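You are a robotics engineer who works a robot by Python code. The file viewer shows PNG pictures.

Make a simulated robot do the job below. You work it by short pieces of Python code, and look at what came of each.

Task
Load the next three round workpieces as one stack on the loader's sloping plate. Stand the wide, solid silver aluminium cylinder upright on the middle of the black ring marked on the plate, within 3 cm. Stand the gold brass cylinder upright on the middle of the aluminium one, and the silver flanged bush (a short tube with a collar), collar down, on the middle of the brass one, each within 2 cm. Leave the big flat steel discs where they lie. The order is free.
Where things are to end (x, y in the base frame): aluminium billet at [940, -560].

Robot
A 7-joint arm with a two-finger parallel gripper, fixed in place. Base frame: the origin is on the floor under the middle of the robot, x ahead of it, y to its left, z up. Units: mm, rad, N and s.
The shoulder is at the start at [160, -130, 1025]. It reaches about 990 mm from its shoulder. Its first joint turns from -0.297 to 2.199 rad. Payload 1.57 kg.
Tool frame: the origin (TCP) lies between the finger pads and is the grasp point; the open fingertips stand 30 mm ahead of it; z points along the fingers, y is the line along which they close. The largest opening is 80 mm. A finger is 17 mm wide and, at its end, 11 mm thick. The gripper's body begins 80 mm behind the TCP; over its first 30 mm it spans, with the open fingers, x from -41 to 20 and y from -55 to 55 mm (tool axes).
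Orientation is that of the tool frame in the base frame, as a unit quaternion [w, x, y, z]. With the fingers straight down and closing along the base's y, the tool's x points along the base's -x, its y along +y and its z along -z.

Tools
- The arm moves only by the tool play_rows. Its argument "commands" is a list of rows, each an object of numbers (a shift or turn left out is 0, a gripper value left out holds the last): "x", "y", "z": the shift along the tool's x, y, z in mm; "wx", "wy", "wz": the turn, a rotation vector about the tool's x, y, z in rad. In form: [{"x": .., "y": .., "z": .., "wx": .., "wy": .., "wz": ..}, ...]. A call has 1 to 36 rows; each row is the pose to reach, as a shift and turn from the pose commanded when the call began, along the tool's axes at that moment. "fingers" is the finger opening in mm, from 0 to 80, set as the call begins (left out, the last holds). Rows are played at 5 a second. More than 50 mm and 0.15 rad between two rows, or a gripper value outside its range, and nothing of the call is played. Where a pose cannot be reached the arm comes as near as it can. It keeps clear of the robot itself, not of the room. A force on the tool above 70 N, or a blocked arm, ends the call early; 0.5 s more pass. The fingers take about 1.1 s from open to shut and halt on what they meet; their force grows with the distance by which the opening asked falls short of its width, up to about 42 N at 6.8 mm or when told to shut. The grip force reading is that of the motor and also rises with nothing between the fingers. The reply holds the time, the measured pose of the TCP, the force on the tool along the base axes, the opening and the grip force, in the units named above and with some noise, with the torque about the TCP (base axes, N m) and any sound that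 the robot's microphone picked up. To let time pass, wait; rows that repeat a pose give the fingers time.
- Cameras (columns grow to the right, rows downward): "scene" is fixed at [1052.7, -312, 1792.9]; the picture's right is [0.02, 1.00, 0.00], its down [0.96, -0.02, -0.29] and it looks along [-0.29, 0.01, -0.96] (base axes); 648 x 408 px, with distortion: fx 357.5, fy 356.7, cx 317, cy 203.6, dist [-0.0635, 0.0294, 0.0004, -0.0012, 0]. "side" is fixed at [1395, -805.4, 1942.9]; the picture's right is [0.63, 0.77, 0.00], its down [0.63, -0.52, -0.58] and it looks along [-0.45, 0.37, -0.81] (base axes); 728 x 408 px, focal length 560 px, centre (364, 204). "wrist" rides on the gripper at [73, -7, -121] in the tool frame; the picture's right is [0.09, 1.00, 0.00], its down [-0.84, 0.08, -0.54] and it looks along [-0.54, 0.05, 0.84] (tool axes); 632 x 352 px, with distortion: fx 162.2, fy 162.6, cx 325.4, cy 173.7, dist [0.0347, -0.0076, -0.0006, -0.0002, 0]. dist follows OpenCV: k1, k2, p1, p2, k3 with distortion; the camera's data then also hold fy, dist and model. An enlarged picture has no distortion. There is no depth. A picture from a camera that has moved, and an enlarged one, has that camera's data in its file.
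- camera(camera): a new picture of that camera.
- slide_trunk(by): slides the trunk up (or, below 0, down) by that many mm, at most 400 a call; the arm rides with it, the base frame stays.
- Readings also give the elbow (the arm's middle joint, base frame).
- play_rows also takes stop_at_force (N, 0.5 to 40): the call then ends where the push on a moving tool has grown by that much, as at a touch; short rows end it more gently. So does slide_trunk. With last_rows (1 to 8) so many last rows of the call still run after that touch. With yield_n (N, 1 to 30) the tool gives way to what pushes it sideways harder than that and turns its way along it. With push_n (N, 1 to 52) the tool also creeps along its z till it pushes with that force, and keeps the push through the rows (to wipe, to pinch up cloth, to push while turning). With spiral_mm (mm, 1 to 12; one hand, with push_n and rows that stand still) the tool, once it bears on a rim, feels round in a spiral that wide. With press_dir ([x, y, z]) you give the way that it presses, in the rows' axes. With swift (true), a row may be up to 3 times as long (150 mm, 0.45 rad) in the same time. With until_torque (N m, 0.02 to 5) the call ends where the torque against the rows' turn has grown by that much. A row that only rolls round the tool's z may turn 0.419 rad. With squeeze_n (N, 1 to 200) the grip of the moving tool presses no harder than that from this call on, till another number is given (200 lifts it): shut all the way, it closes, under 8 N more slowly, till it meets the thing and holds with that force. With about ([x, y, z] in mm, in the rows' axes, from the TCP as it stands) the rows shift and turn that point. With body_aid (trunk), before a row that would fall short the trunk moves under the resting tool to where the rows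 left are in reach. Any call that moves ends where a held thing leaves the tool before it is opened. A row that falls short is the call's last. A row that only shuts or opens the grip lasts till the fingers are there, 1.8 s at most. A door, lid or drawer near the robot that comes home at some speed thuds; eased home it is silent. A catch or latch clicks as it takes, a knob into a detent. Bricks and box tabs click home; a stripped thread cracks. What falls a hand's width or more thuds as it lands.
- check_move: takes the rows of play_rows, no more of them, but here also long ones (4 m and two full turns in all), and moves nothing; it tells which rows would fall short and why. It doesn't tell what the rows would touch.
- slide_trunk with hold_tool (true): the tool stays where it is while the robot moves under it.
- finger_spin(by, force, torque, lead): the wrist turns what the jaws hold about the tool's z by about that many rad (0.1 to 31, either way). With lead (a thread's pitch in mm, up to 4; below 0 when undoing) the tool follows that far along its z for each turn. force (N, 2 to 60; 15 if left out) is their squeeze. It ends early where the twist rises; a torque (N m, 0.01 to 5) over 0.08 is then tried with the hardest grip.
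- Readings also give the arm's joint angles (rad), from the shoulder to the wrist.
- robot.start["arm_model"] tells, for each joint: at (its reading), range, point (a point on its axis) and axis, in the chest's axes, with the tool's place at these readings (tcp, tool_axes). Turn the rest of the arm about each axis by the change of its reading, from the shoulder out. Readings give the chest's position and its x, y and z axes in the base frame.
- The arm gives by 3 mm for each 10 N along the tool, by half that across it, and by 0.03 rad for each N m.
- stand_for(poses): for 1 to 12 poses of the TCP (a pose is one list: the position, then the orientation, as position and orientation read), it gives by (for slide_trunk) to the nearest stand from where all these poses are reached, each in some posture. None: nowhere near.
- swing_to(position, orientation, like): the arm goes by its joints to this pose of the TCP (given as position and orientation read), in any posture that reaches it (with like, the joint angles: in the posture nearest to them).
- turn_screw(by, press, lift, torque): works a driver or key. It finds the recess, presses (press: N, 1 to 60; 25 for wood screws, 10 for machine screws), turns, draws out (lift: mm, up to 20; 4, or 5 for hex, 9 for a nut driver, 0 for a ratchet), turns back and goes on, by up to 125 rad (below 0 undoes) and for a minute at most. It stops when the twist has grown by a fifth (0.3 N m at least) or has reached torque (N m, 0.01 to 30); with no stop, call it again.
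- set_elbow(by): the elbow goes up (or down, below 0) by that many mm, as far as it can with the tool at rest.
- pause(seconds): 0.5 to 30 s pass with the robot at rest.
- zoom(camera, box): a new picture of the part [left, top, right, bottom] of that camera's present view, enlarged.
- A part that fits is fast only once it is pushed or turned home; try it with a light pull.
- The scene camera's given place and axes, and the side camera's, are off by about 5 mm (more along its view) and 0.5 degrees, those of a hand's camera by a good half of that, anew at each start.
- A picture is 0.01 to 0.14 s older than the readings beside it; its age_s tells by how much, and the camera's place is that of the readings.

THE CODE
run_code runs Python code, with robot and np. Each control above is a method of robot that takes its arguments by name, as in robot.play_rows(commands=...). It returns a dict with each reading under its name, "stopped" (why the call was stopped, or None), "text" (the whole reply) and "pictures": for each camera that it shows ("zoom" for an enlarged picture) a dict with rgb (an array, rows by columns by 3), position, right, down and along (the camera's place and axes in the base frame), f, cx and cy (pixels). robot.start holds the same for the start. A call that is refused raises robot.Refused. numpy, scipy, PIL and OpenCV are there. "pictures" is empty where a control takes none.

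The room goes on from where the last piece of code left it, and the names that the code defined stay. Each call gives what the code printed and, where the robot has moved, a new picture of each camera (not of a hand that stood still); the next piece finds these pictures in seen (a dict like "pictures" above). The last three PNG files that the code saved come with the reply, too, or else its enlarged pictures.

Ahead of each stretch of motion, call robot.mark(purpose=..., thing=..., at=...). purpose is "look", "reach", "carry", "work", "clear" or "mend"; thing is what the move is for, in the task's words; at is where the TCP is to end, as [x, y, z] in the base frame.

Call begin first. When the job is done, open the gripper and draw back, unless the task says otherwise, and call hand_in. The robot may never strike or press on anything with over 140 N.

Request:
begin()

```text
The code runs in /workdir/runs/start0.
t: 0.0
position: [708.9, -36.1, 1132.8]
orientation: [0.0, 0.0, 1.0, 0.0]
force: [0.7, 0.2, 0.1]
ft_torque: [0.01, 0.03, -0.01]
grip_width: 80.0
grasp_force: 0.0
joint angles: [-0.162, 0.414, 0.012, 1.316, -0.005, 1.41, 0.175]
elbow: [354.9, -98.0, 1377.5]
trunk travel left (down, up): [-600.0, 190.0]
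chest position: [160.4, -0.3, 1024.8]
chest axes: [[1.0, 0.0, -0.0005], [0.0, 1.0, -0.0003], [0.0005, 0.0003, 1.0]]
at 0 s; pictures: scene, wrist, side
```

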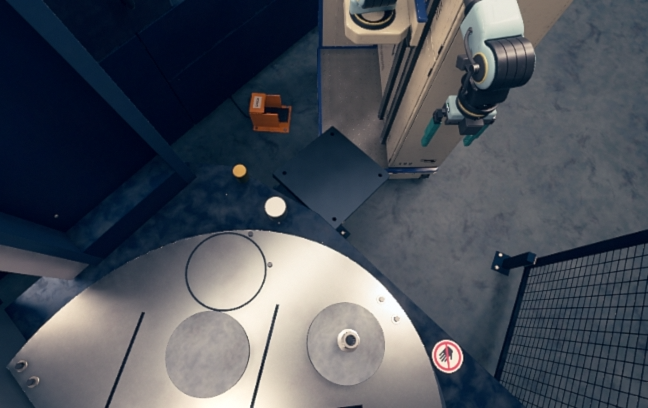

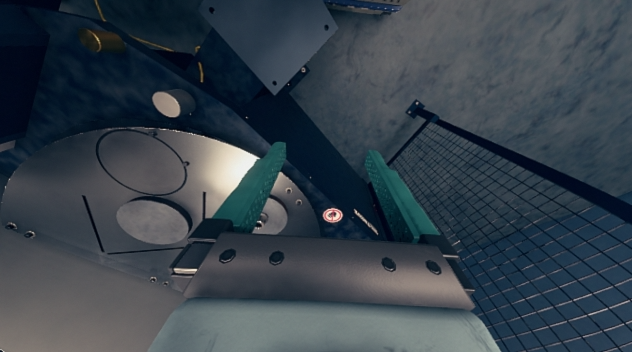

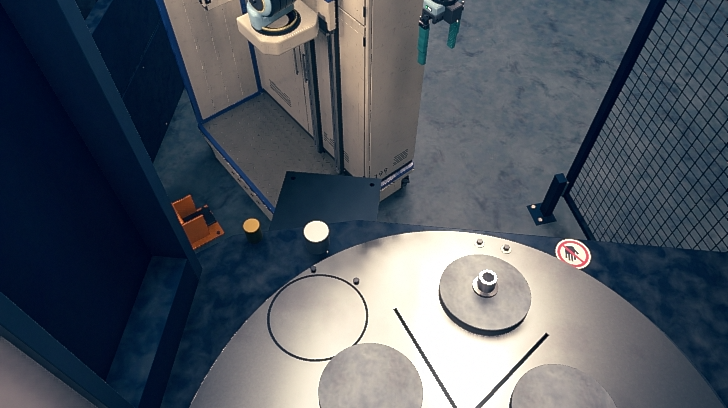

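```python
import json
from PIL import Image
s=robot.start
print(s.keys())
print(s['arm_model'])
for k,v in s['pictures'].items(): print(k,{a:b for a,b in v.items() if a!='rgb'})
Z={}
def zoom(cam,box,name):
    r=robot.zoom(camera=cam,box=box); p=r['pictures']['zoom']; Z[name]=p
    Image.fromarray(p['rgb']).save(name+'.png'); print(name,p['rgb'].shape,{a:b for a,b in p.items() if a!='rgb'})
    return p
zoom('scene',[215,145,315,245],'sc_cyl')
zoom('side',[230,195,350,295],'si_cyl')
zoom('side',[425,240,545,345],'si_bush')
```

```text
dict_keys(['stopped', 'text', 't', 'position', 'orientation', 'force', 'ft_torque', 'grip_width', 'grasp_force', 'joint angles', 'elbow', 'trunk travel left (down, up)', 'chest position', 'chest axes', 'pictures', 'arm_model'])
{'at': [-0.16162, 0.41417, 0.01292, 1.31633, -0.00559, 1.4111, 0.17471], 'range': [[-0.2618, 2.16421], [-0.31416, 2.70526], [-2.56563, 2.56563], [0.03491, 2.56563], [-2.86234, 2.86234], [-2.00713, 2.00713], [-3.00197, 3.00197]], 'point': [[-0.5, -130.3, -99.6], [-0.6, -130.3, 0.4], [47.4, -122.5, 111.1], [194.4, -98.0, 353.6], [311.7, -77.6, 374.0], [547.9, -36.0, 335.6], [547.9, -36.0, 265.6]], 'axis': [[0.0005, 0.0003, -1.0], [-0.1609, 0.987, 0.0002], [0.3966, 0.0645, 0.9157], [-0.1727, 0.985, 0.0054], [0.9724, 0.1713, -0.1584], [-0.1736, 0.9848, -0.0002], [0.0007, 0.0, -1.0]], 'slides': [False, False, False, False, False, False, False], 'tcp': [548.0, -36.0, 110.6], 'tool_axes': [[-1.0, 0.0002, -0.0007], [0.0002, 1.0, 0.0], [0.0007, 0.0, -1.0]]}
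scene {'position': array([1052.7, -312. , 1792.9]), 'right': array([0.0216, 0.9998, 0.    ]), 'down': array([ 0.9568, -0.0207, -0.2901]), 'along': array([-0.29  ,  0.0063, -0.957 ]), 'f': 357.5, 'cx': 317.0, 'cy': 203.6, 'fy': 356.7, 'dist': array([-0.0635,  0.0294,  0.0004, -0.0012,  0.    ]), 'model': 'radial', 'age_s': 0.022}
wrist {'position': array([ 636.1,  -42.8, 1254.5]), 'right': array([-9.220e-02,  9.958e-01, -3.000e-04]), 'down': array([0.8376, 0.0776, 0.5406]), 'along': array([ 0.5384,  0.0497, -0.8412]), 'f': 162.2, 'cx': 325.4, 'cy': 173.7, 'fy': 162.6, 'dist': array([ 0.0347, -0.0076, -0.0006, -0.0002,  0.    ]), 'model': 'radial', 'age_s': 0.015}
side {'position': array([1395. , -805.4, 1942.9]), 'right': array([0.6328, 0.7743, 0.    ]), 'down': array([ 0.6308, -0.5156, -0.5799]), 'along': array([-0.449 ,  0.367 , -0.8147]), 'f': 560.5, 'cx': 364.0, 'cy': 204.0, 'age_s': 0.04}
sc_cyl (411, 648, 3) {'position': array([1052.7, -312. , 1792.9]), 'right': array([0.0216, 0.9998, 0.    ]), 'down': array([ 0.9568, -0.0207, -0.2901]), 'along': array([-0.29  ,  0.0063, -0.957 ]), 'f': 1456.9, 'cx': 536.9, 'cy': 240.7, 'age_s': 0.022}
si_cyl (408, 728, 3) {'position': array([1395. , -805.4, 1942.9]), 'right': array([0.6328, 0.7743, 0.    ]), 'down': array([ 0.6308, -0.5156, -0.5799]), 'along': array([-0.449 ,  0.367 , -0.8147]), 'f': 2286.8, 'cx': 665.9, 'cy': 36.7, 'age_s': 0.04}
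si_bush (408, 728, 3) {'position': array([1395. , -805.4, 1942.9]), 'right': array([0.6328, 0.7743, 0.    ]), 'down': array([ 0.6308, -0.5156, -0.5799]), 'along': array([-0.449 ,  0.367 , -0.8147]), 'f': 2177.9, 'cx': -106.2, 'cy': -139.9, 'age_s': 0.04}
at 0 s; pictures: sc_cyl.png, si_cyl.png, si_bush.png
```

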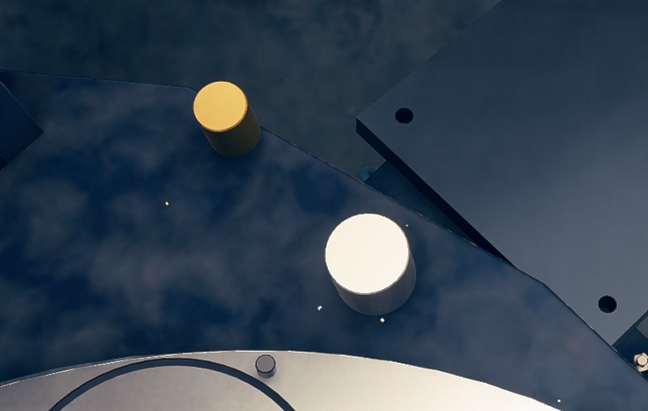

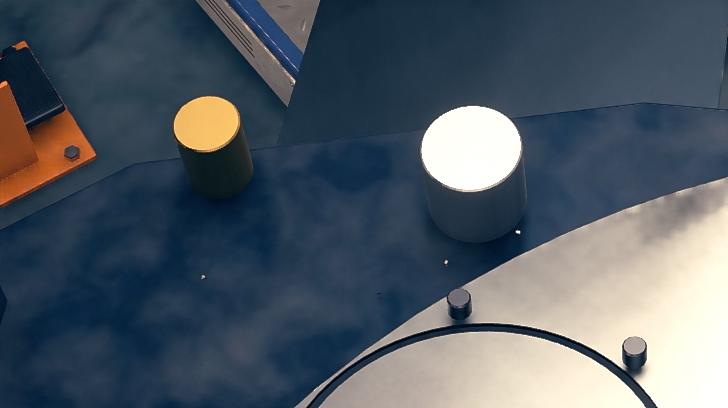

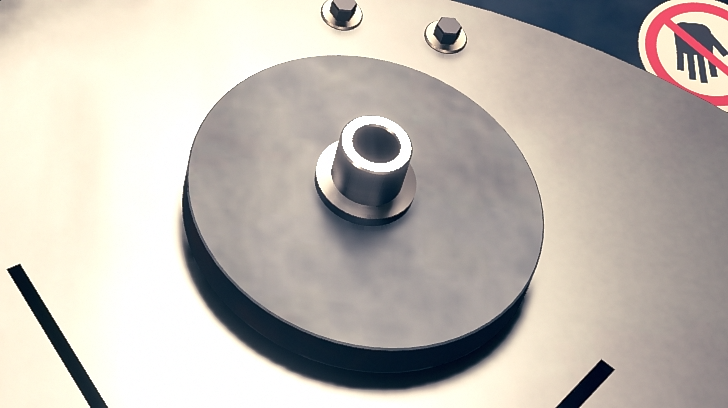

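```python
zoom('scene',[295,290,405,395],'sc_bush')
zoom('scene',[170,220,290,320],'sc_ring')
zoom('side',[255,255,385,370],'si_ring')
```

```text
sc_bush (411, 648, 3) {'position': array([1052.7, -312. , 1792.9]), 'right': array([0.0216, 0.9998, 0.    ]), 'down': array([ 0.9568, -0.0207, -0.2901]), 'along': array([-0.29  ,  0.0063, -0.957 ]), 'f': 1350.7, 'cx': 196.1, 'cy': -328.4, 'age_s': 0.022}
sc_ring (411, 648, 3) {'position': array([1052.7, -312. , 1792.9]), 'right': array([0.0216, 0.9998, 0.    ]), 'down': array([ 0.9568, -0.0207, -0.2901]), 'along': array([-0.29  ,  0.0063, -0.957 ]), 'f': 1440.9, 'cx': 678.6, 'cy': -66.4, 'age_s': 0.022}
si_ring (408, 728, 3) {'position': array([1395. , -805.4, 1942.9]), 'right': array([0.6328, 0.7743, 0.    ]), 'down': array([ 0.6308, -0.5156, -0.5799]), 'along': array([-0.449 ,  0.367 , -0.8147]), 'f': 1988.5, 'cx': 520.1, 'cy': -180.9, 'age_s': 0.04}
at 0 s; pictures: sc_bush.png, sc_ring.png, si_ring.png
```

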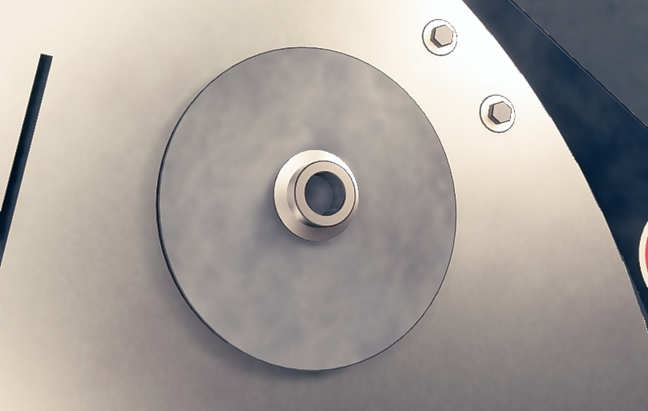

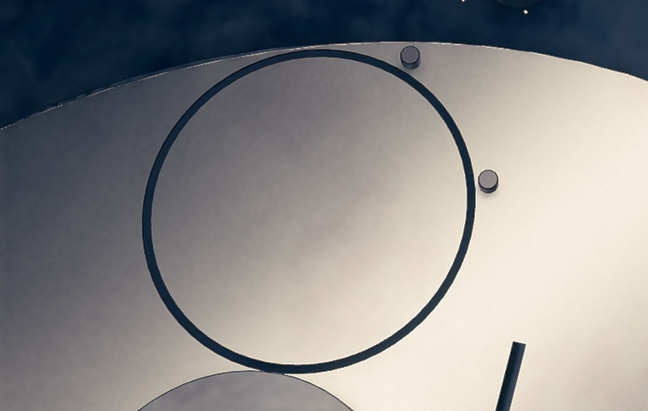

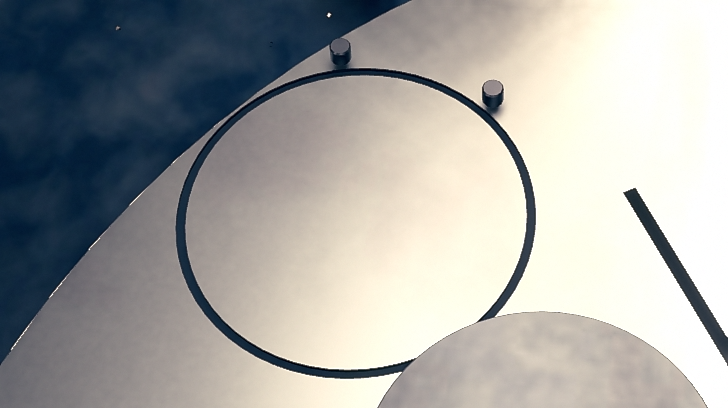

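```python
import cv2
np.set_printoptions(precision=3,suppress=True)
for k,v in s['pictures'].items(): Z[k+'0']=v
def ray(p,uv):
    if isinstance(p,str): p=Z[p]
    K=np.array([[p['f'],0,p['cx']],[0,p.get('fy',p['f']),p['cy']],[0,0,1.]])
    d=np.array(p.get('dist',np.zeros(5)),float)
    xy=cv2.undistortPointsIter(np.array(uv,float).reshape(-1,1,2),K,d,None,None,(3,50,1e-9)).reshape(-1,2)
    v=xy[:,:1]*p['right']+xy[:,1:]*p['down']+p['along']
    v/=np.linalg.norm(v,axis=1,keepdims=True)
    return np.array(p['position']),v.squeeze()
def proj(p,X):
    if isinstance(p,str): p=Z[p]
    K=np.array([[p['f'],0,p['cx']],[0,p.get('fy',p['f']),p['cy']],[0,0,1.]])
    d=np.array(p.get('dist',np.zeros(5)),float)
    X=np.array(X,float).reshape(-1,3)-p['position']
    Xc=X@np.array([p['right'],p['down'],p['along']]).T
    return cv2.projectPoints(Xc,np.zeros(3),np.zeros(3),K,d)[0].squeeze()
def tri(*obs):
    A=np.zeros((3,3));b=np.zeros(3);rs=[]
    for p,uv in obs:
        o,d=ray(p,uv);M=np.eye(3)-np.outer(d,d);A+=M;b+=M@o;rs.append((o,M))
    X=np.linalg.solve(A,b)
    return X,np.array([np.linalg.norm(M@(X-o)) for o,M in rs])
F={'brass':[('sc_cyl',(220,106)),('si_cyl',(207,124))],
'alu':[('sc_cyl',(367.5,253)),('si_cyl',(472,148))],
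'bush':[('sc_bush',(325.5,193)),('si_bush',(376.5,144))],
'pin1':[('sc_ring',(410,55)),('si_ring',(339.5,46))],
'pin2':[('sc_ring',(488,179.5)),('si_ring',(492.5,88))],
'bolt1':[('sc_bush',(442,35)),('si_bush',(343,3))],
'bolt2':[('sc_bush',(501,112)),('si_bush',(448,27))],
'slot':[('sc_ring',(519,342.5)),('si_ring',(630,190))],
'disc':[('sc_bush',(307,208)),('si_bush',(366,202))],
'disc2':[('scene0',(207.5,354)),('side0',(370,390))],
}
for k,v in F.items():
    X,e=tri(*v); print(k,X,e,proj('wrist0',X))
zoom('wrist',[60,10,220,130],'w_cyl')
zoom('wrist',[70,115,230,265],'w_ring')
zoom('wrist',[220,160,360,260],'w_bush')
```

```text
brass [ 636.042 -539.551  787.732] [2.688 2.688] [98.39  39.627]
alu [ 754.335 -427.951  794.2  ] [2.526 2.526] [173.064 104.021]
bush [1121.733 -231.462  861.847] [2.335 2.335] [260.104 224.299]
pin1 [ 835.342 -496.673  803.439] [2.495 2.495] [156.219 133.14 ]
pin2 [ 923.807 -440.082  807.815] [2.442 2.442] [188.638 163.458]
bolt1 [1022.487 -136.647  789.23 ] [3.051 3.051] [290.165 191.453]
bolt2 [1075.769  -99.191  789.818] [3.219 3.219] [300.289 203.072]
slot [1031.322 -417.867  805.478] [1.872 1.872] [207.26  190.753]
disc [1133.574 -241.05   820.623] [2.886 2.886] [261.626 217.515]
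disc2 [1147.193 -584.014  859.588] [3.213 3.213] [156.862 223.35 ]
w_cyl (351, 632, 3) {'position': array([ 636.1,  -42.8, 1254.5]), 'right': array([-0.092,  0.996, -0.   ]), 'down': array([0.838, 0.078, 0.541]), 'along': array([ 0.538,  0.05 , -0.841]), 'f': 489.4, 'cx': 857.9, 'cy': 476.9, 'age_s': 0.015}
w_ring (351, 632, 3) {'position': array([ 636.1,  -42.8, 1254.5]), 'right': array([-0.092,  0.996, -0.   ]), 'down': array([0.838, 0.078, 0.541]), 'along': array([ 0.538,  0.05 , -0.841]), 'f': 387.2, 'cx': 721.1, 'cy': 137.5, 'age_s': 0.015}
w_bush (351, 632, 3) {'position': array([ 636.1,  -42.8, 1254.5]), 'right': array([-0.092,  0.996, -0.   ]), 'down': array([0.838, 0.078, 0.541]), 'along': array([ 0.538,  0.05 , -0.841]), 'f': 575.9, 'cx': 439.2, 'cy': 48.2, 'age_s': 0.015}
at 0 s; pictures: w_cyl.png, w_ring.png, w_bush.png
```

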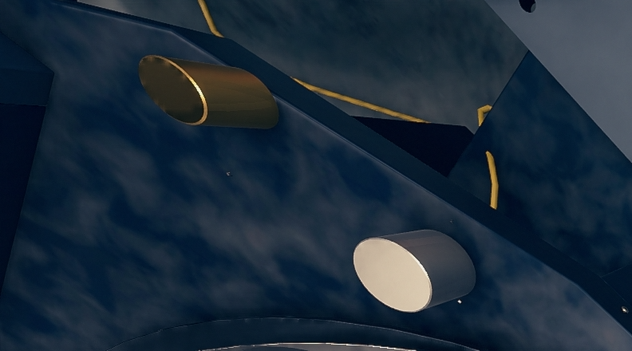

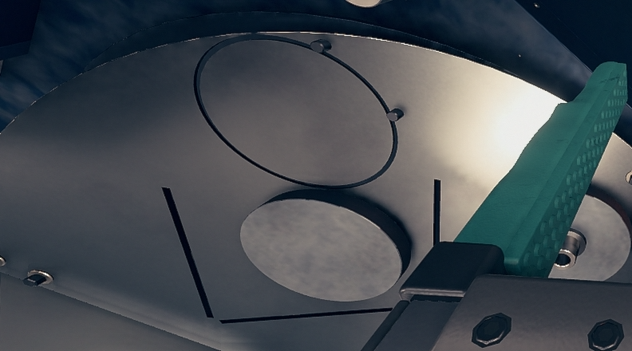

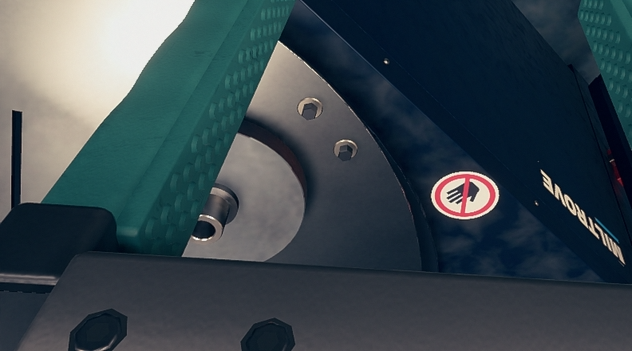

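```python
zoom('scene',[90,290,300,408],'sc_slots')
zoom('side',[300,290,570,408],'si_slots')
zoom('scene',[0,330,120,408],'sc_left')
```

```text
sc_slots (411, 648, 3) {'position': array([1052.7, -312. , 1792.9]), 'right': array([0.022, 1.   , 0.   ]), 'down': array([ 0.957, -0.021, -0.29 ]), 'along': array([-0.29 ,  0.006, -0.957]), 'f': 1070.0, 'cx': 698.9, 'cy': -240.6, 'age_s': 0.022}
si_slots (408, 728, 3) {'position': array([1395. , -805.4, 1942.9]), 'right': array([0.633, 0.774, 0.   ]), 'down': array([ 0.631, -0.516, -0.58 ]), 'along': array([-0.449,  0.367, -0.815]), 'f': 1511.2, 'cx': 172.6, 'cy': -142.0, 'age_s': 0.04}
sc_left (411, 648, 3) {'position': array([1052.7, -312. , 1792.9]), 'right': array([0.022, 1.   , 0.   ]), 'down': array([ 0.957, -0.021, -0.29 ]), 'along': array([-0.29 ,  0.006, -0.957]), 'f': 1792.4, 'cx': 1647.2, 'cy': -648.6, 'age_s': 0.022}
at 0 s; pictures: sc_slots.png, si_slots.png, sc_left.png
```

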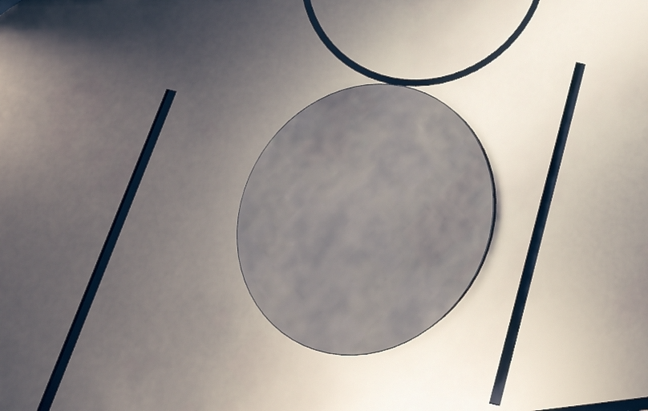

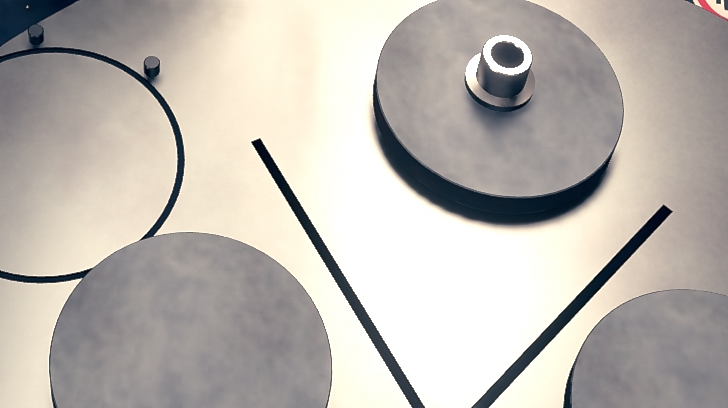

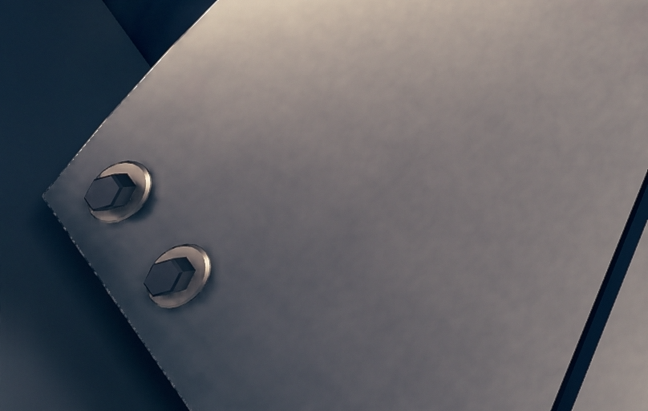

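```python
zoom('scene',[400,320,500,390],'sc_sign')
zoom('side',[520,220,630,288],'si_sign')
zoom('wrist',[0,180,130,270],'w_left')
```

```text
sc_sign (411, 648, 3) {'position': array([1052.7, -312. , 1792.9]), 'right': array([0.022, 1.   , 0.   ]), 'down': array([ 0.957, -0.021, -0.29 ]), 'along': array([-0.29 ,  0.006, -0.957]), 'f': 1979.8, 'cx': -430.1, 'cy': -652.5, 'age_s': 0.022}
si_sign (408, 728, 3) {'position': array([1395. , -805.4, 1942.9]), 'right': array([0.633, 0.774, 0.   ]), 'down': array([ 0.631, -0.516, -0.58 ]), 'along': array([-0.449,  0.367, -0.815]), 'f': 3362.9, 'cx': -902.0, 'cy': -96.0, 'age_s': 0.04}
w_left (351, 632, 3) {'position': array([ 636.1,  -42.8, 1254.5]), 'right': array([-0.092,  0.996, -0.   ]), 'down': array([0.838, 0.078, 0.541]), 'along': array([ 0.538,  0.05 , -0.841]), 'f': 636.8, 'cx': 1318.6, 'cy': -24.5, 'age_s': 0.015}
at 0 s; pictures: sc_sign.png, si_sign.png, w_left.png
```

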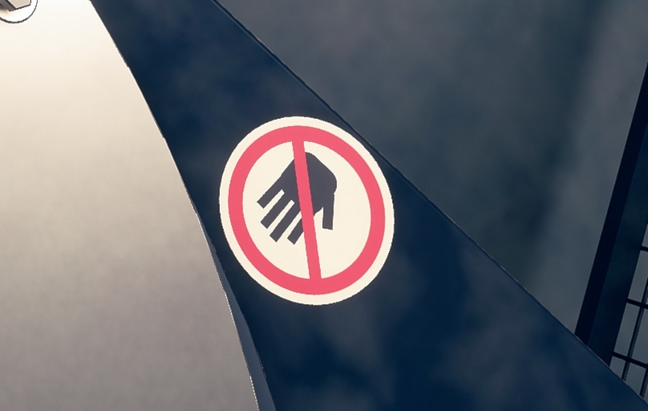

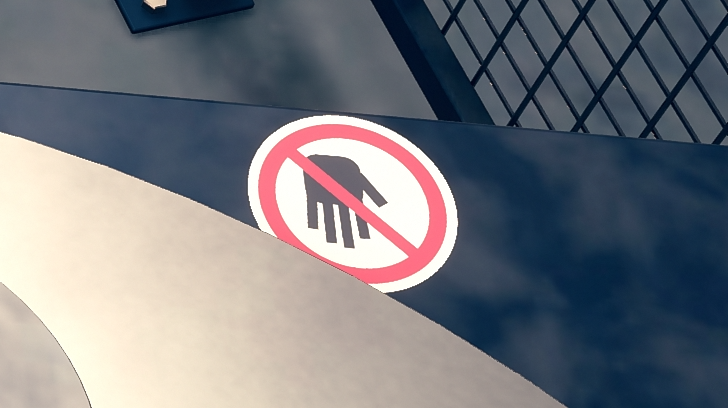

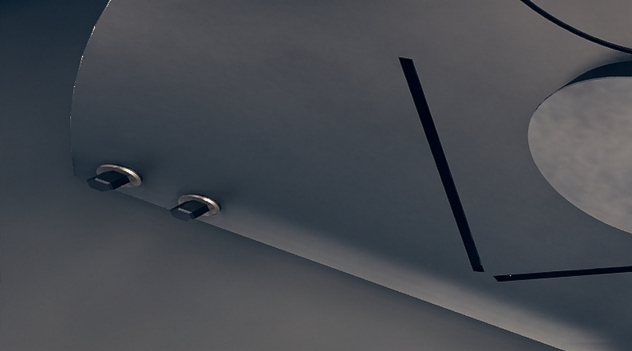

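```python
from scipy.optimize import least_squares
from scipy.spatial.transform import Rotation as Rot
from scipy.ndimage import map_coordinates, gaussian_filter
def ell_edges(name,ell,search=4,n=120,iters=3,mask=None,sign=0):
    # ell: (cx,cy),(2a,2b),ang
    im=gaussian_filter(Z[name]['rgb'].astype(float),(0.7,0.7,0))
    for it in range(iters):
        (cx,cy),(A,B),an=ell; an=np.radians(an)
        t=np.linspace(0,2*np.pi,n,endpoint=False)
        Rm=np.array([[np.cos(an),-np.sin(an)],[np.sin(an),np.cos(an)]])
        P=(Rm@np.array([A/2*np.cos(t),B/2*np.sin(t)])).T+[cx,cy]
        N=(Rm@np.array([B*np.cos(t),A*np.sin(t)])).T;N/=np.linalg.norm(N,axis=1,keepdims=True)
        ss=np.arange(-search,search+.01,.25);pts=[]
        for p,nn in zip(P,N):
            if mask is not None and not mask(*p): continue
            if not(5<p[0]<im.shape[1]-5 and 5<p[1]<im.shape[0]-5): continue
            q=p+ss[:,None]*nn
            v=np.stack([map_coordinates(im[...,c],[q[:,1],q[:,0]],order=1) for c in range(3)],1)
            g=np.gradient(gaussian_filter(v,(2,0)),axis=0)
            g=np.linalg.norm(g,axis=1) if sign==0 else sign*g.sum(1)
            i=np.argmax(g)
            if 0<i<len(ss)-1 and g[i]>1.0: pts.append(q[i])
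        pts=np.array(pts,np.float32)
        for k in range(3):
            ell=cv2.fitEllipse(pts)
            (cx,cy),(A,B),an=ell; an=np.radians(an)
            Rm=np.array([[np.cos(an),-np.sin(an)],[np.sin(an),np.cos(an)]])
            L=(pts-[cx,cy])@Rm; e=(np.hypot(L[:,0]/A*2,L[:,1]/B*2)-1)*(A+B)/4
            pts=pts[np.abs(e)<max(0.5,2.2*e.std())]
        search=max(2,search*0.6)
    print(name,np.round(ell[0],1),np.round(ell[1],1),round(ell[2]),len(pts),round(e.std(),2))
    return pts,ell
def E(pts): return cv2.fitEllipse(np.array(pts,np.float32))
C={}
C['brass']=[('sc_cyl',ell_edges('sc_cyl',((220,106),(54,50),0),sign=-1)[0]),('si_cyl',ell_edges('si_cyl',((207,124),(67,55),-15),sign=-1)[0])]
C['alu']=[('sc_cyl',ell_edges('sc_cyl',((367.5,253),(85,80),0),sign=-1)[0]),('si_cyl',ell_edges('si_cyl',((472,148),(102,85),0),sign=-1)[0]),('w_cyl',ell_edges('w_cyl',E([(353,255),(372,237),(410,254),(431,293),(414,312),(372,292)]),sign=-1)[0])]
C['ring_o']=[('sc_ring',ell_edges('sc_ring',E([(142,225),(320,49),(476,200),(300,374),(190,104),(425,318)]),sign=1,mask=lambda x,y:y<365)[0]),
 ('si_ring',ell_edges('si_ring',E([(176,228),(360,68),(536,215),(345,379),(220,332),(490,112)]),sign=1,mask=lambda x,y:not(x>400 and y>310))[0]),
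 ('w_ring',ell_edges('w_ring',E([(194,78),(255,33),(398,140),(335,189),(250,164),(350,71)]),search=3,sign=1,mask=lambda x,y:y<180)[0])]
C['ring_i']=[('sc_ring',ell_edges('sc_ring',E([(151,225),(320,57),(467,200),(300,365),(196,110),(419,312)]),sign=-1)[0]),
 ('si_ring',ell_edges('si_ring',E([(185,228),(360,76),(527,215),(345,370),(226,325),(484,118)]),sign=-1,mask=lambda x,y:not(x>400 and y>310))[0]),
 ('w_ring',ell_edges('w_ring',E([(199,78),(255,37),(394,140),(335,185),(252,161),(348,74)]),search=3,sign=-1)[0])]
C['disc']=[('sc_bush',ell_edges('sc_bush',E([(159,200),(302,47),(456,215),(312,370),(200,92),(415,326)]),search=3)[0]),
 ('si_bush',ell_edges('si_bush',E([(188,165),(335,55),(544,230),(400,349),(250,292),(480,114)]),search=4)[0])]
C['disc2']=[('sc_slots',ell_edges('sc_slots',E([(237,235),(380,84),(494,205),(350,355),(280,127),(450,308)]),search=3)[0]),
 ('si_slots',ell_edges('si_slots',E([(50,368),(190,232),(332,368),(90,272),(290,271),(324,408)]),search=3)[0]),
 ('w_ring',ell_edges('w_ring',E([(240,232),(295,198),(402,265),(350,301),(280,282),(370,222)]),search=4,sign=-1)[0])]
C['sign']=[('sc_sign',ell_edges('sc_sign',E([(219,200),(297,117),(395,218),(316,305),(240,143),(372,280)]),sign=-1)[0]),
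 ('si_sign',ell_edges('si_sign',E([(248,185),(332,115),(457,220),(385,293),(420,150),(275,132)]),sign=-1,mask=lambda x,y:y<228+(x-260)*.5-8)[0]),
 ('w_bush',ell_edges('w_bush',((465,195),(68,48),0),sign=-1)[0])]
C['bush']=[('sc_bush',ell_edges('sc_bush',((325.5,193),(62,65),0),search=3)[0]),('si_bush',ell_edges('si_bush',((376.5,144),(71,57),15),search=3,sign=-1)[0])]
def overlay(names,fn):
    ims=[]
    for nm in names:
        im=Z[nm]['rgb'].copy()
        for k,v in C.items():
            for n2,pts in v:
                if n2==nm:
                    for q in pts: cv2.circle(im,(int(round(q[0])),int(round(q[1]))),1,(255,0,0),-1)
        c=np.zeros((411,728,3),np.uint8);c[:im.shape[0],:im.shape[1]]=im;ims.append(c)
    Image.fromarray(np.vstack([np.hstack(ims[i:i+2]) for i in range(0,len(ims),2)])).save(fn)
overlay(['sc_cyl','si_cyl','sc_ring','si_ring','sc_bush','si_bush'],'o1.png')
overlay(['w_cyl','w_ring','sc_slots','si_slots'],'o2.png')
```

```text
sc_cyl [219.6 105.7] [49.1 53.7] 75 103 0.16
si_cyl [206.4 123.6] [55.1 66.5] 77 108 0.22
sc_cyl [366.5 253. ] [79.2 84.1] 71 112 0.18
si_cyl [470.8 148.1] [85.5 99.7] 83 118 0.46
w_cyl [392.2 274.5] [56.7 91.7] 131 113 0.14
sc_ring [308.2 211.1] [315.4 342.4] 54 108 0.11
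si_ring [355.3 223. ] [309.1 361.2] 81 106 0.15
w_ring [295.2 111.2] [133.6 218.4] 117 95 0.12
sc_ring [308.6 210.5] [298.9 324.5] 54 120 0.1
si_ring [355.5 222.1] [293.3 342.5] 81 108 0.11
w_ring [295.8 112.2] [126.9 206.4] 116 119 0.12
sc_bush [307.3 207.7] [296.4 324.1] 169 111 0.33
si_bush [365.3 201.1] [282.3 364.5] 110 113 0.29
sc_slots [365.5 219.2] [248.9 282.1] 34 116 0.31
si_slots [190.1 367.6] [271.7 283.9] 100 66 0.16
w_ring [320.5 249.7] [ 95.  165.5] 106 116 0.21
sc_sign [306.2 210.2] [169.4 193.4] 152 120 0.11
si_sign [352.2 203.7] [167.  219.1] 116 88 0.15
w_bush [464.6 194.8] [47.8 68. ] 88 120 0.09
sc_bush [324.5 192.4] [61.  65.6] 176 117 0.62
si_bush [376.  143.5] [54.8 71.2] 108 111 0.18
at 0 s; pictures: o1.png, o2.png
```

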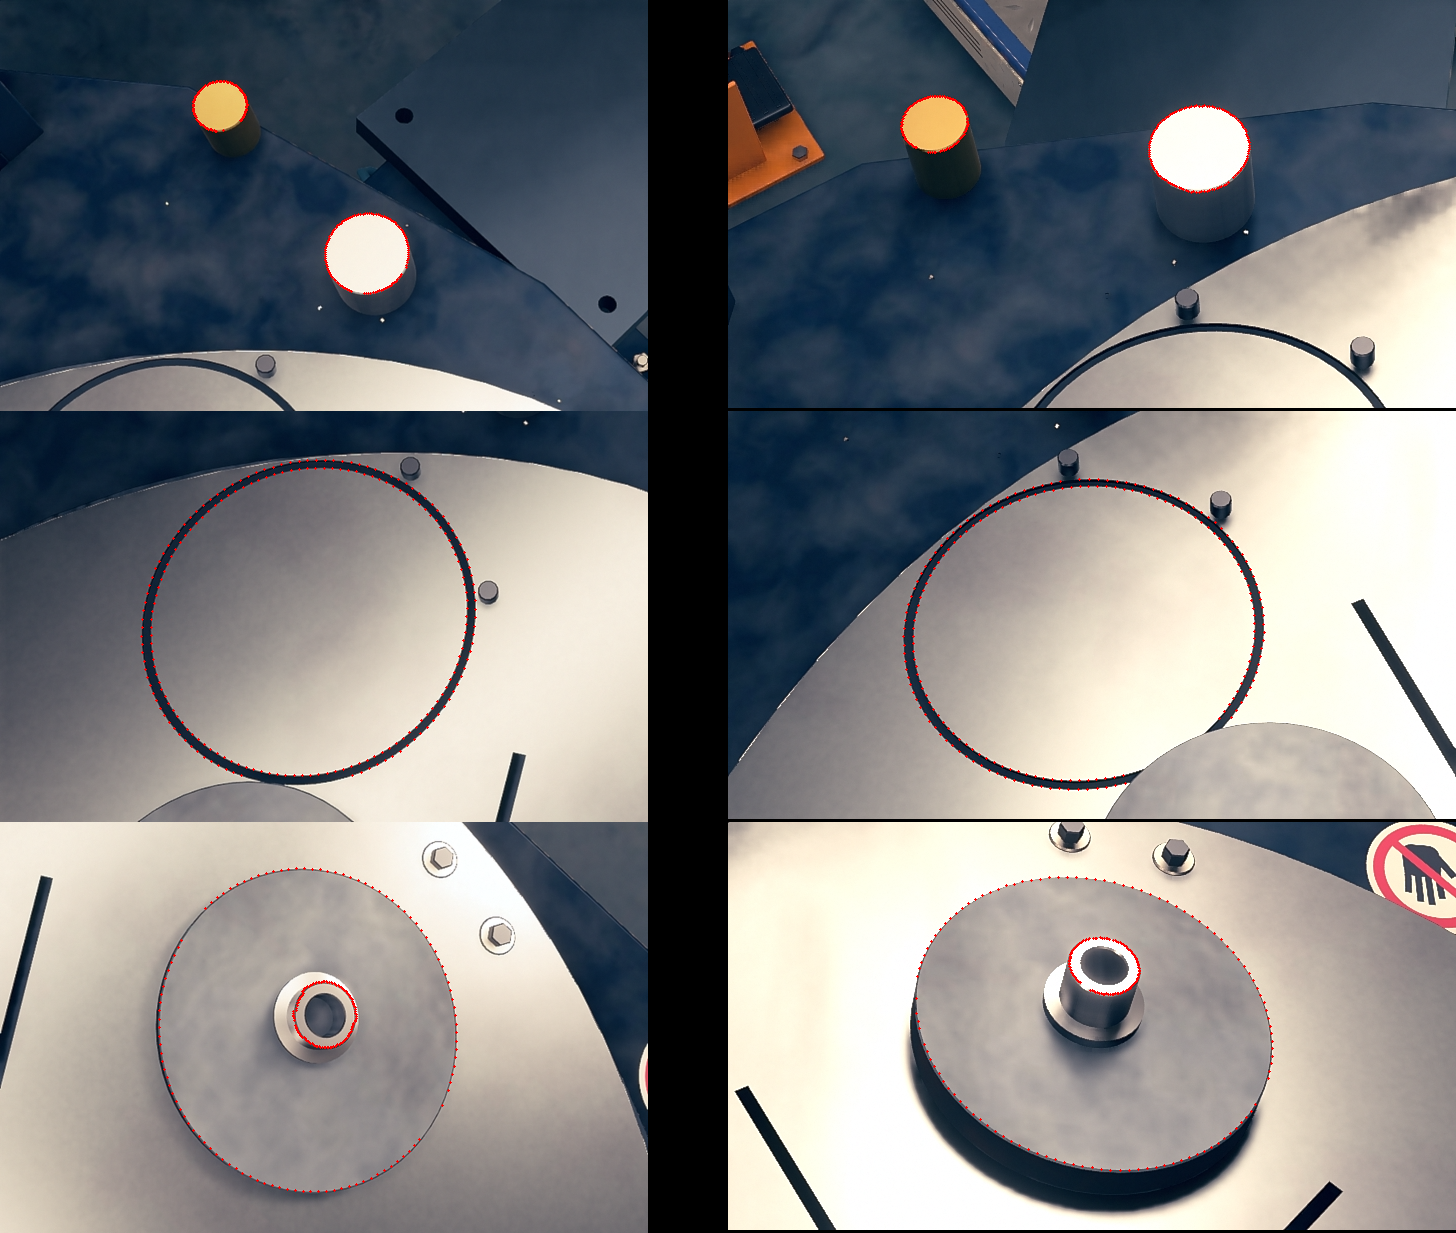

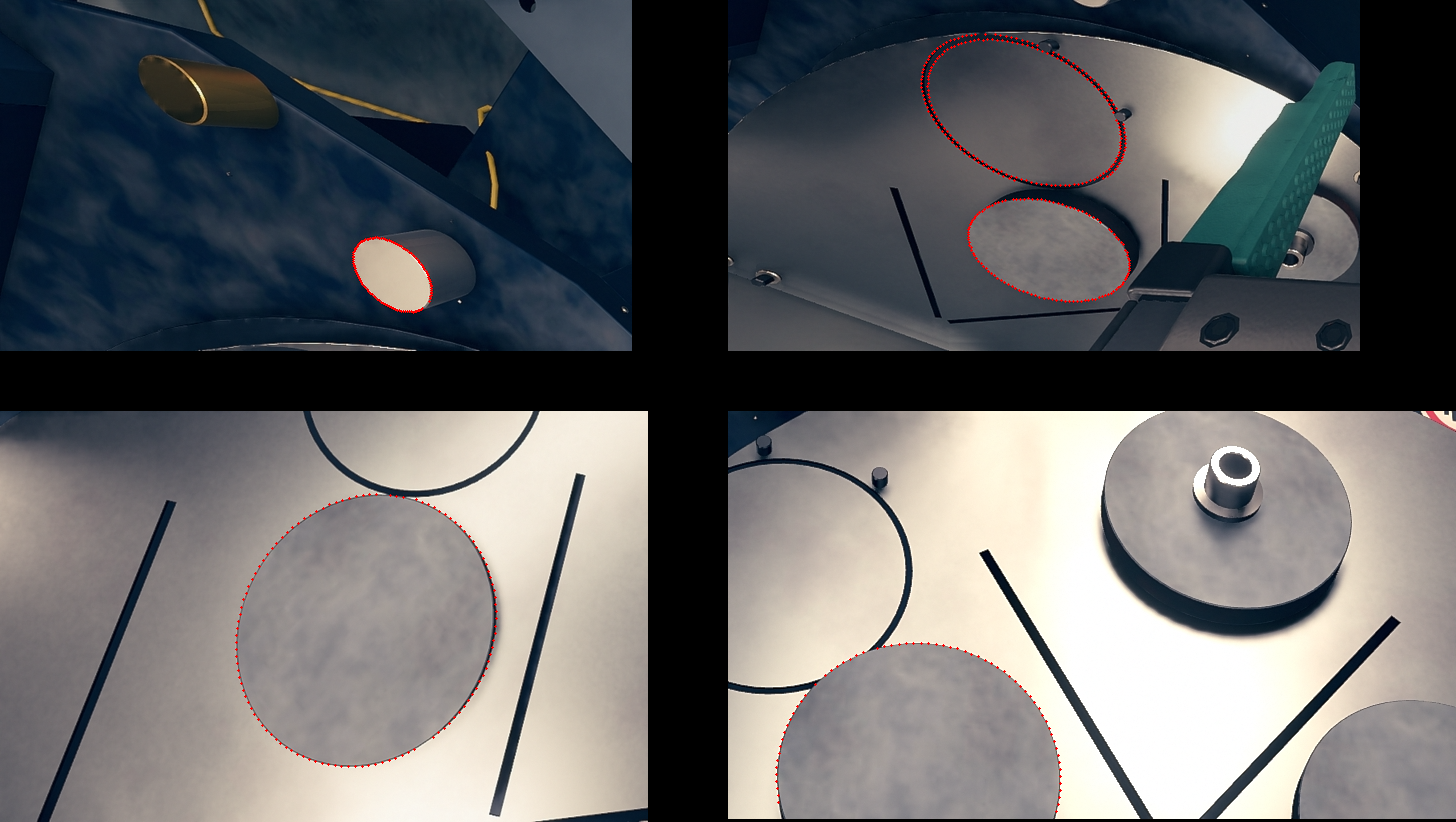

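```python
C['brass'].append(('w_cyl',np.array([(138.5,66),(150,55),(175,62),(197,84),(208,111),(196,125),(168,114),(146,90)],np.float32)))
P={'pin1':[('sc_ring',(409.5,54.5)),('si_ring',(339,45.5)),('w_ring',(316,46))],
'pin2':[('sc_ring',(487.5,179)),('si_ring',(492,87.5)),('w_ring',(391.5,116))],
'bolt1':[('sc_bush',(442,34.5)),('si_bush',(343,2.5)),('w_bush',(308.5,112.5))],
'bolt2':[('sc_bush',(500.5,111.5)),('si_bush',(448,26.5)),('w_bush',(344,154.5))],
'slot':[('sc_ring',(518.5,342)),('si_ring',(629.5,189.5)),('w_ring',(437,179.5))],
'slotL':[('sc_slots',(170.5,89.5)),('w_left',(405,57.5))],
}
def camof(nm): return 'scene' if nm.startswith('sc') else 'side' if nm.startswith('si') else 'wrist'
def adj(nm,D):
    p=dict(Z[nm]);d=D[camof(nm)]
    A=np.array([p['right'],p['down'],p['along']]).T
    p['position']=p['position']+A@d[:3]
    A=A@Rot.from_rotvec(d[3:]).as_matrix()
    p['right'],p['down'],p['along']=A.T
    return p
def nrm(a): v=np.array([a[0],a[1],1.]);return v/np.linalg.norm(v)
init={'brass':[636,-540,788,20],'alu':[754,-428,794,30],'ring_o':[935,-560,805,113],'ring_i':[935,-560,805,107],'disc':[1133,-241,820,108],'disc2':[1147,-584,860,108],'sign':[1170,30,730,45],'bush':[1122,-231,862,20]}
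flat={'brass','alu','sign'}
def solve(verbose=True):
    ck=list(C);pk=list(P)
    x0=np.concatenate([np.zeros(18),[0,0.1,0,0]]+[init[k] for k in ck]+[tri(*P[k])[0] for k in pk])
    def un(x):
        D={'scene':x[:6],'side':x[6:12],'wrist':x[12:18]}
        cs={k:x[22+4*i:26+4*i] for i,k in enumerate(ck)}
        o=22+4*len(ck);ps={k:x[o+3*i:o+3*i+3] for i,k in enumerate(pk)}
        return D,nrm(x[18:20]),nrm(x[20:22]),cs,ps
    def res(x,rep=False):
        D,n,nf,cs,ps=un(x);r=[]
        for c,sc in (('scene',1),('side',1),('wrist',.6)):
            r+=[D[c][:3]/(np.array([3,3,5])*sc),D[c][3:]/(0.006*sc)]
        r.append(x[20:22]/0.002)
        for k in ck:
            nn=nf if k in flat else n;c=cs[k]
            for nm,pts in C[k]:
                p=adj(nm,D);o,d=ray(p,pts);t=((c[:3]-o)@nn)/(d@nn);X=o+t[:,None]*d
                e=(np.linalg.norm(X-c[:3],axis=1)-c[3])
                if rep: print(k,nm,round(e.mean(),2),round(e.std(),2))
                r.append(e/np.maximum(t/p['f'],.3)/0.5*np.sqrt(min(1,8/len(pts))))
        for k in pk:
            for nm,uv in P[k]:
                e=proj(adj(nm,D),ps[k])-uv;r.append(e/0.8)
                if rep: print(k,nm,e)
        return np.concatenate(r)
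    so=least_squares(res,x0,x_scale='jac',loss='soft_l1')
    if verbose: res(so.x,True)
    cov=np.linalg.inv(so.jac.T@so.jac);sd=np.sqrt(np.diag(cov))
    D,n,nf,cs,ps=un(so.x)
    print(D,'n',n,np.degrees(np.arccos(n[2])),sd[18:20],nf)
    for i,k in enumerate(ck): print(k,cs[k],sd[22+4*i:26+4*i],'h',(cs[k][:3]-cs['ring_i'][:3])@n)
    for k in pk: print(k,ps[k],'h',(ps[k]-cs['ring_i'][:3])@n)
    return D,n,nf,cs,ps
D,n,nf,cs,ps=solve()
```

```text
brass sc_cyl -0.14 0.2
brass si_cyl 0.02 0.3
brass w_cyl 0.47 0.25
alu sc_cyl -0.13 0.13
alu si_cyl 0.02 0.39
alu w_cyl 0.38 0.28
ring_o sc_ring 0.05 0.09
ring_o si_ring -0.01 0.11
ring_o w_ring -0.25 0.36
ring_i sc_ring -0.02 0.1
ring_i si_ring 0.04 0.1
ring_i w_ring -0.21 0.19
disc sc_bush 0.13 0.23
disc si_bush -0.09 0.25
disc2 sc_slots 0.29 0.48
disc2 si_slots -0.11 0.19
disc2 w_ring -0.6 0.61
sign sc_sign -0.03 0.08
sign si_sign 0.0 0.08
sign w_bush 0.12 0.17
bush sc_bush 0.25 0.47
bush si_bush -0.15 0.15
pin1 sc_ring [-0.221 -0.389]
pin1 si_ring [0.052 0.052]
pin1 w_ring [0.305 0.351]
pin2 sc_ring [-0.235 -0.364]
pin2 si_ring [0.182 0.093]
pin2 w_ring [0.23  0.228]
bolt1 sc_bush [ 0.342 -0.222]
bolt1 si_bush [0.075 0.205]
bolt1 w_bush [-0.405 -0.012]
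bolt2 sc_bush [-0.028  0.127]
bolt2 si_bush [-0.075 -0.069]
bolt2 w_bush [ 0.072 -0.027]
slot sc_ring [0.506 0.283]
slot si_ring [-0.499  0.011]
slot w_ring [-0.177  0.115]
slotL sc_slots [0.267 0.368]
slotL w_left [-0.221 -0.222]
{'scene': array([-0.688,  1.837, -0.748,  0.007, -0.005, -0.006]), 'side': array([-3.32 , -1.604,  0.773,  0.001,  0.002, -0.005]), 'wrist': array([ 0.571,  0.229,  0.917, -0.001,  0.   , -0.001])} n [-0.099  0.099  0.99 ] 8.041357681345163 [0.003 0.003] [0. 0. 1.]
brass [ 639.476 -543.063  801.441   19.729] [2.79  2.733 3.445 0.115] h 14.16756105796296
alu [ 755.624 -432.327  807.121   29.619] [2.614 2.48  3.283 0.138] h 19.27681107023419
ring_o [ 937.945 -560.855  818.57   109.105] [2.833 2.759 3.196 0.429] h -0.12922041644343027
ring_i [ 938.037 -560.782  818.702  103.463] [2.832 2.758 3.197 0.407] h 0.0
disc [1125.548 -242.147  831.481   99.691] [2.841 2.474 3.123 0.397] h 25.67019897723483
disc2 [1143.881 -583.566  865.479  100.498] [3.089 2.92  3.08  0.425] h 23.71870663638662
sign [1174.096   39.57   749.946   42.209] [3.107 2.79  3.483 0.176] h -31.96930495374939
bush [1117.702 -234.447  870.221   19.375] [2.762 2.397 3.059 0.112] h 65.56680931227237
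pin1 [ 835.637 -499.628  814.929] h 12.437826250702237
pin2 [ 922.784 -442.932  818.308] h 12.78542052440608
bolt1 [1018.623 -140.248  797.656] h 12.832791116746568
bolt2 [1071.487 -103.461  799.194] h 12.773586085126414
slot [1029.031 -420.014  814.357] h 0.6423979507451326
slotL [1046.923 -762.221  848.014] h -1.681109606770123
at 0 s; pictures: none, as the robot has not moved
```

```python
zoom('scene',[405,50,535,160],'sc_hand')
zoom('side',[385,0,500,75],'si_hand')
zoom('side',[255,155,400,245],'si_ped')
for a,b in [((333,127),(287,171)),((388,176),(380,179))]:
    print(tri((adj('scene0',D),a),(adj('side0',D),b)))
print(tri((adj('scene0',D),(388,176)),(adj('wrist0',D),(338,28))))
print(tri((adj('scene0',D),(335,228)),(adj('wrist0',D),(274,94))))
```

```text
sc_hand (411, 648, 3) {'position': array([1052.7, -312. , 1792.9]), 'right': array([0.022, 1.   , 0.   ]), 'down': array([ 0.957, -0.021, -0.29 ]), 'along': array([-0.29 ,  0.006, -0.957]), 'f': 1279.7, 'cx': -236.8, 'cy': 567.7, 'age_s': 0.022}
si_hand (408, 728, 3) {'position': array([1395. , -805.4, 1942.9]), 'right': array([0.633, 0.774, 0.   ]), 'down': array([ 0.631, -0.516, -0.58 ]), 'along': array([-0.449,  0.367, -0.815]), 'f': 3049.0, 'cx': -63.0, 'cy': 1109.8, 'age_s': 0.04}
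si_ped (408, 728, 3) {'position': array([1395. , -805.4, 1942.9]), 'right': array([0.633, 0.774, 0.   ]), 'down': array([ 0.631, -0.516, -0.58 ]), 'along': array([-0.449,  0.367, -0.815]), 'f': 2540.9, 'cx': 529.5, 'cy': 222.1, 'age_s': 0.04}
(array([ 283.157, -238.681,  427.632]), array([2.994, 2.994]))
(array([524.745, -23.728, 452.371]), array([1.344, 1.344]))
(array([502.516,  -6.773, 388.167]), array([3.08, 3.08]))
(array([ 748.416, -246.518,  498.878]), array([0.899, 0.899]))
at 0 s; pictures: sc_hand.png, si_hand.png, si_ped.png
```

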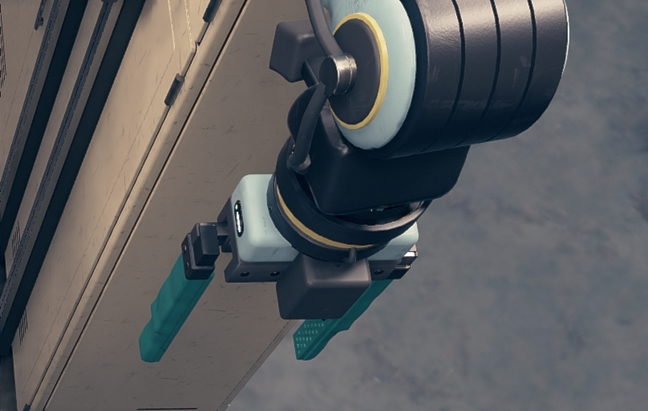

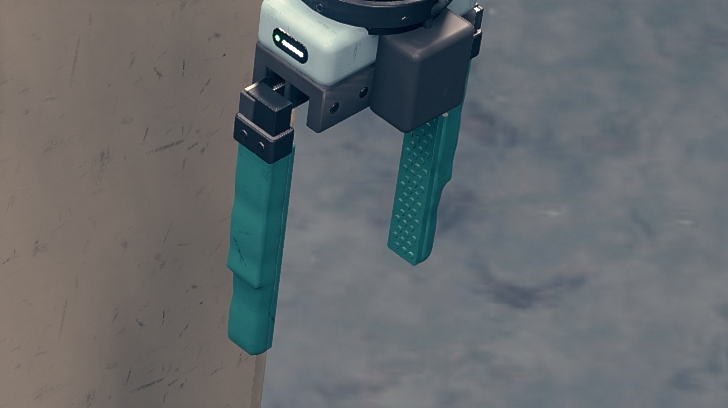

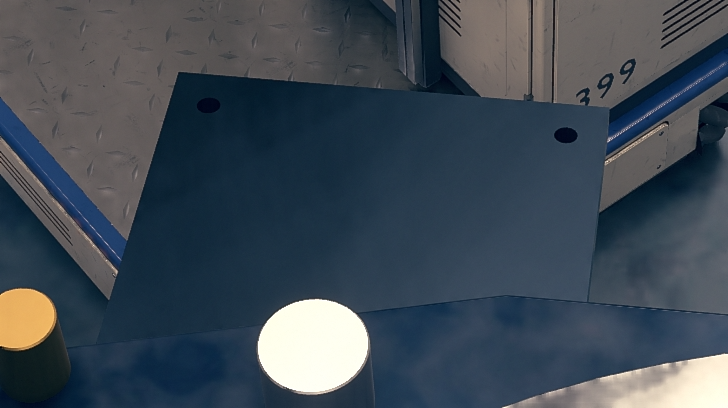

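```python
print(proj(adj('sc_hand',D),[[636,-43,1254.5],[708.9,-76.1,1102.8],[708.9,3.9,1102.8]]))
print(proj(adj('si_hand',D),[[636,-43,1254.5],[708.9,-76.1,1102.8],[708.9,3.9,1102.8]]))
def circ(c,nn,r,m=60):
    a=np.cross(nn,[0,1,0]);a/=np.linalg.norm(a);b=np.cross(nn,a);t=np.linspace(0,2*np.pi,m,endpoint=False)
    return np.array(c)+r*(np.outer(np.cos(t),a)+np.outer(np.sin(t),b))
def view(p,cen,circs,half=70,sc=3,gam=0.6):
    u=proj(p,cen);M=np.array([[sc,0,-sc*(u[0]-half)],[0,sc,-sc*(u[1]-half)]])
    im=cv2.warpAffine((255*(p['rgb']/255.)**gam).astype(np.uint8),M,(2*half*sc,2*half*sc),flags=cv2.INTER_CUBIC)
    for c in circs:
        for q in proj(p,c).reshape(-1,2):
            q=M@[q[0],q[1],1];cv2.circle(im,(int(round(q[0])),int(round(q[1]))),1,(255,0,0),-1)
    return im
ez=np.array([0,0,1.])
def models(k,H):
    c=cs[k][:3]
    if k=='bush': return [circ(c,n,19.5),circ(c-n*(H-7),n,28),circ(c-n*H,n,28)]
    r=cs[k][3]+.4
    return [circ(c,ez,r),circ(c-ez*H,ez,r)]
rows=[]
for k,H,nms in (('brass',52,['sc_cyl','si_cyl','w_cyl']),('alu',57,['sc_cyl','si_cyl','w_cyl']),('bush',40,['sc_bush','si_bush','w_bush'])):
    rows.append(np.hstack([view(adj(nm,D),cs[k][:3]-ez*H/2,models(k,H),half=75) for nm in nms]))
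Image.fromarray(np.vstack(rows)).save('m.png')
```

```text
[[295.281  78.749]
 [156.232 351.077]
 [290.518 349.147]]
[[ 230.877 -101.507]
 [ 260.008  339.969]
 [ 399.476  260.855]]
at 0 s; pictures: m.png
```

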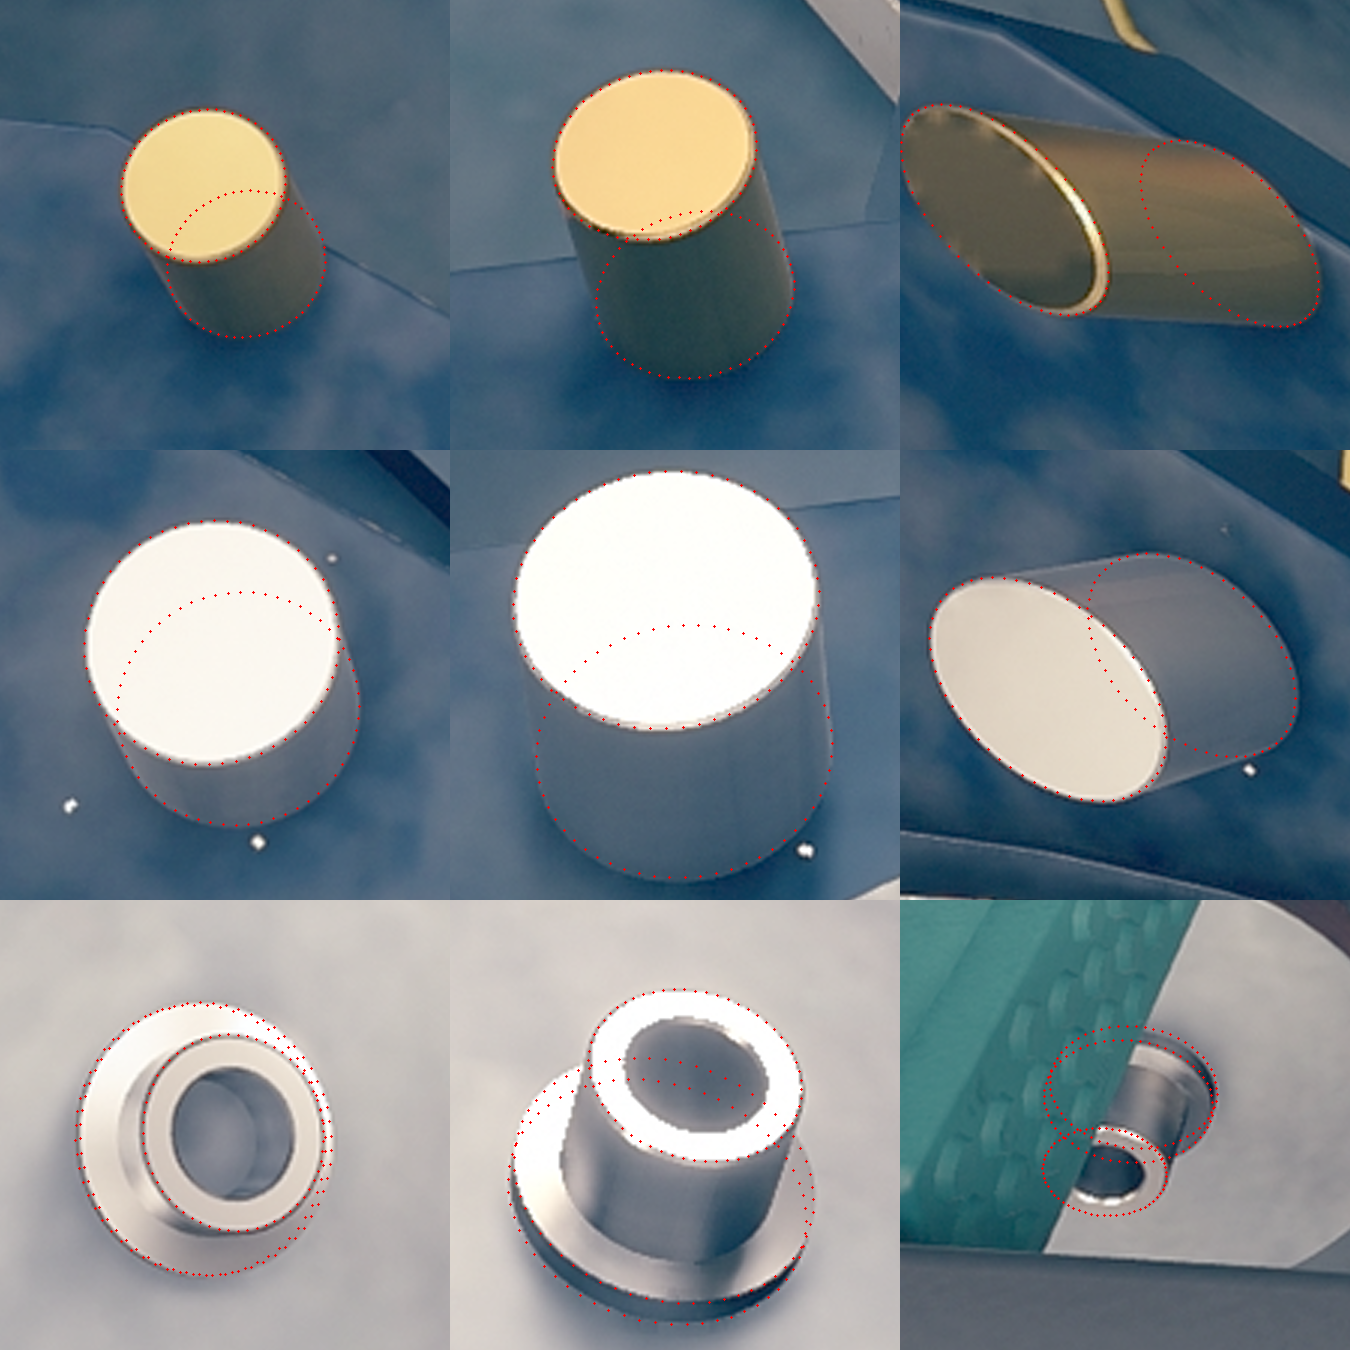

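```python
def bright(p,fn,g=0.5,sc=2):
    im=(255*(p['rgb']/255.)**g).astype(np.uint8);Image.fromarray(cv2.resize(im,None,fx=sc,fy=sc,interpolation=cv2.INTER_CUBIC)).save(fn)
bright(Z['scene0'],'a.png');bright(Z['side0'],'b.png');bright(Z['wrist0'],'c.png')
print(tri((adj('scene0',D),(196,176)),(adj('side0',D),(202,270))))
```

```text
(array([ 632.934, -693.351,  742.194]), array([2.486, 2.486]))
at 0 s; pictures: a.png, b.png, c.png
```

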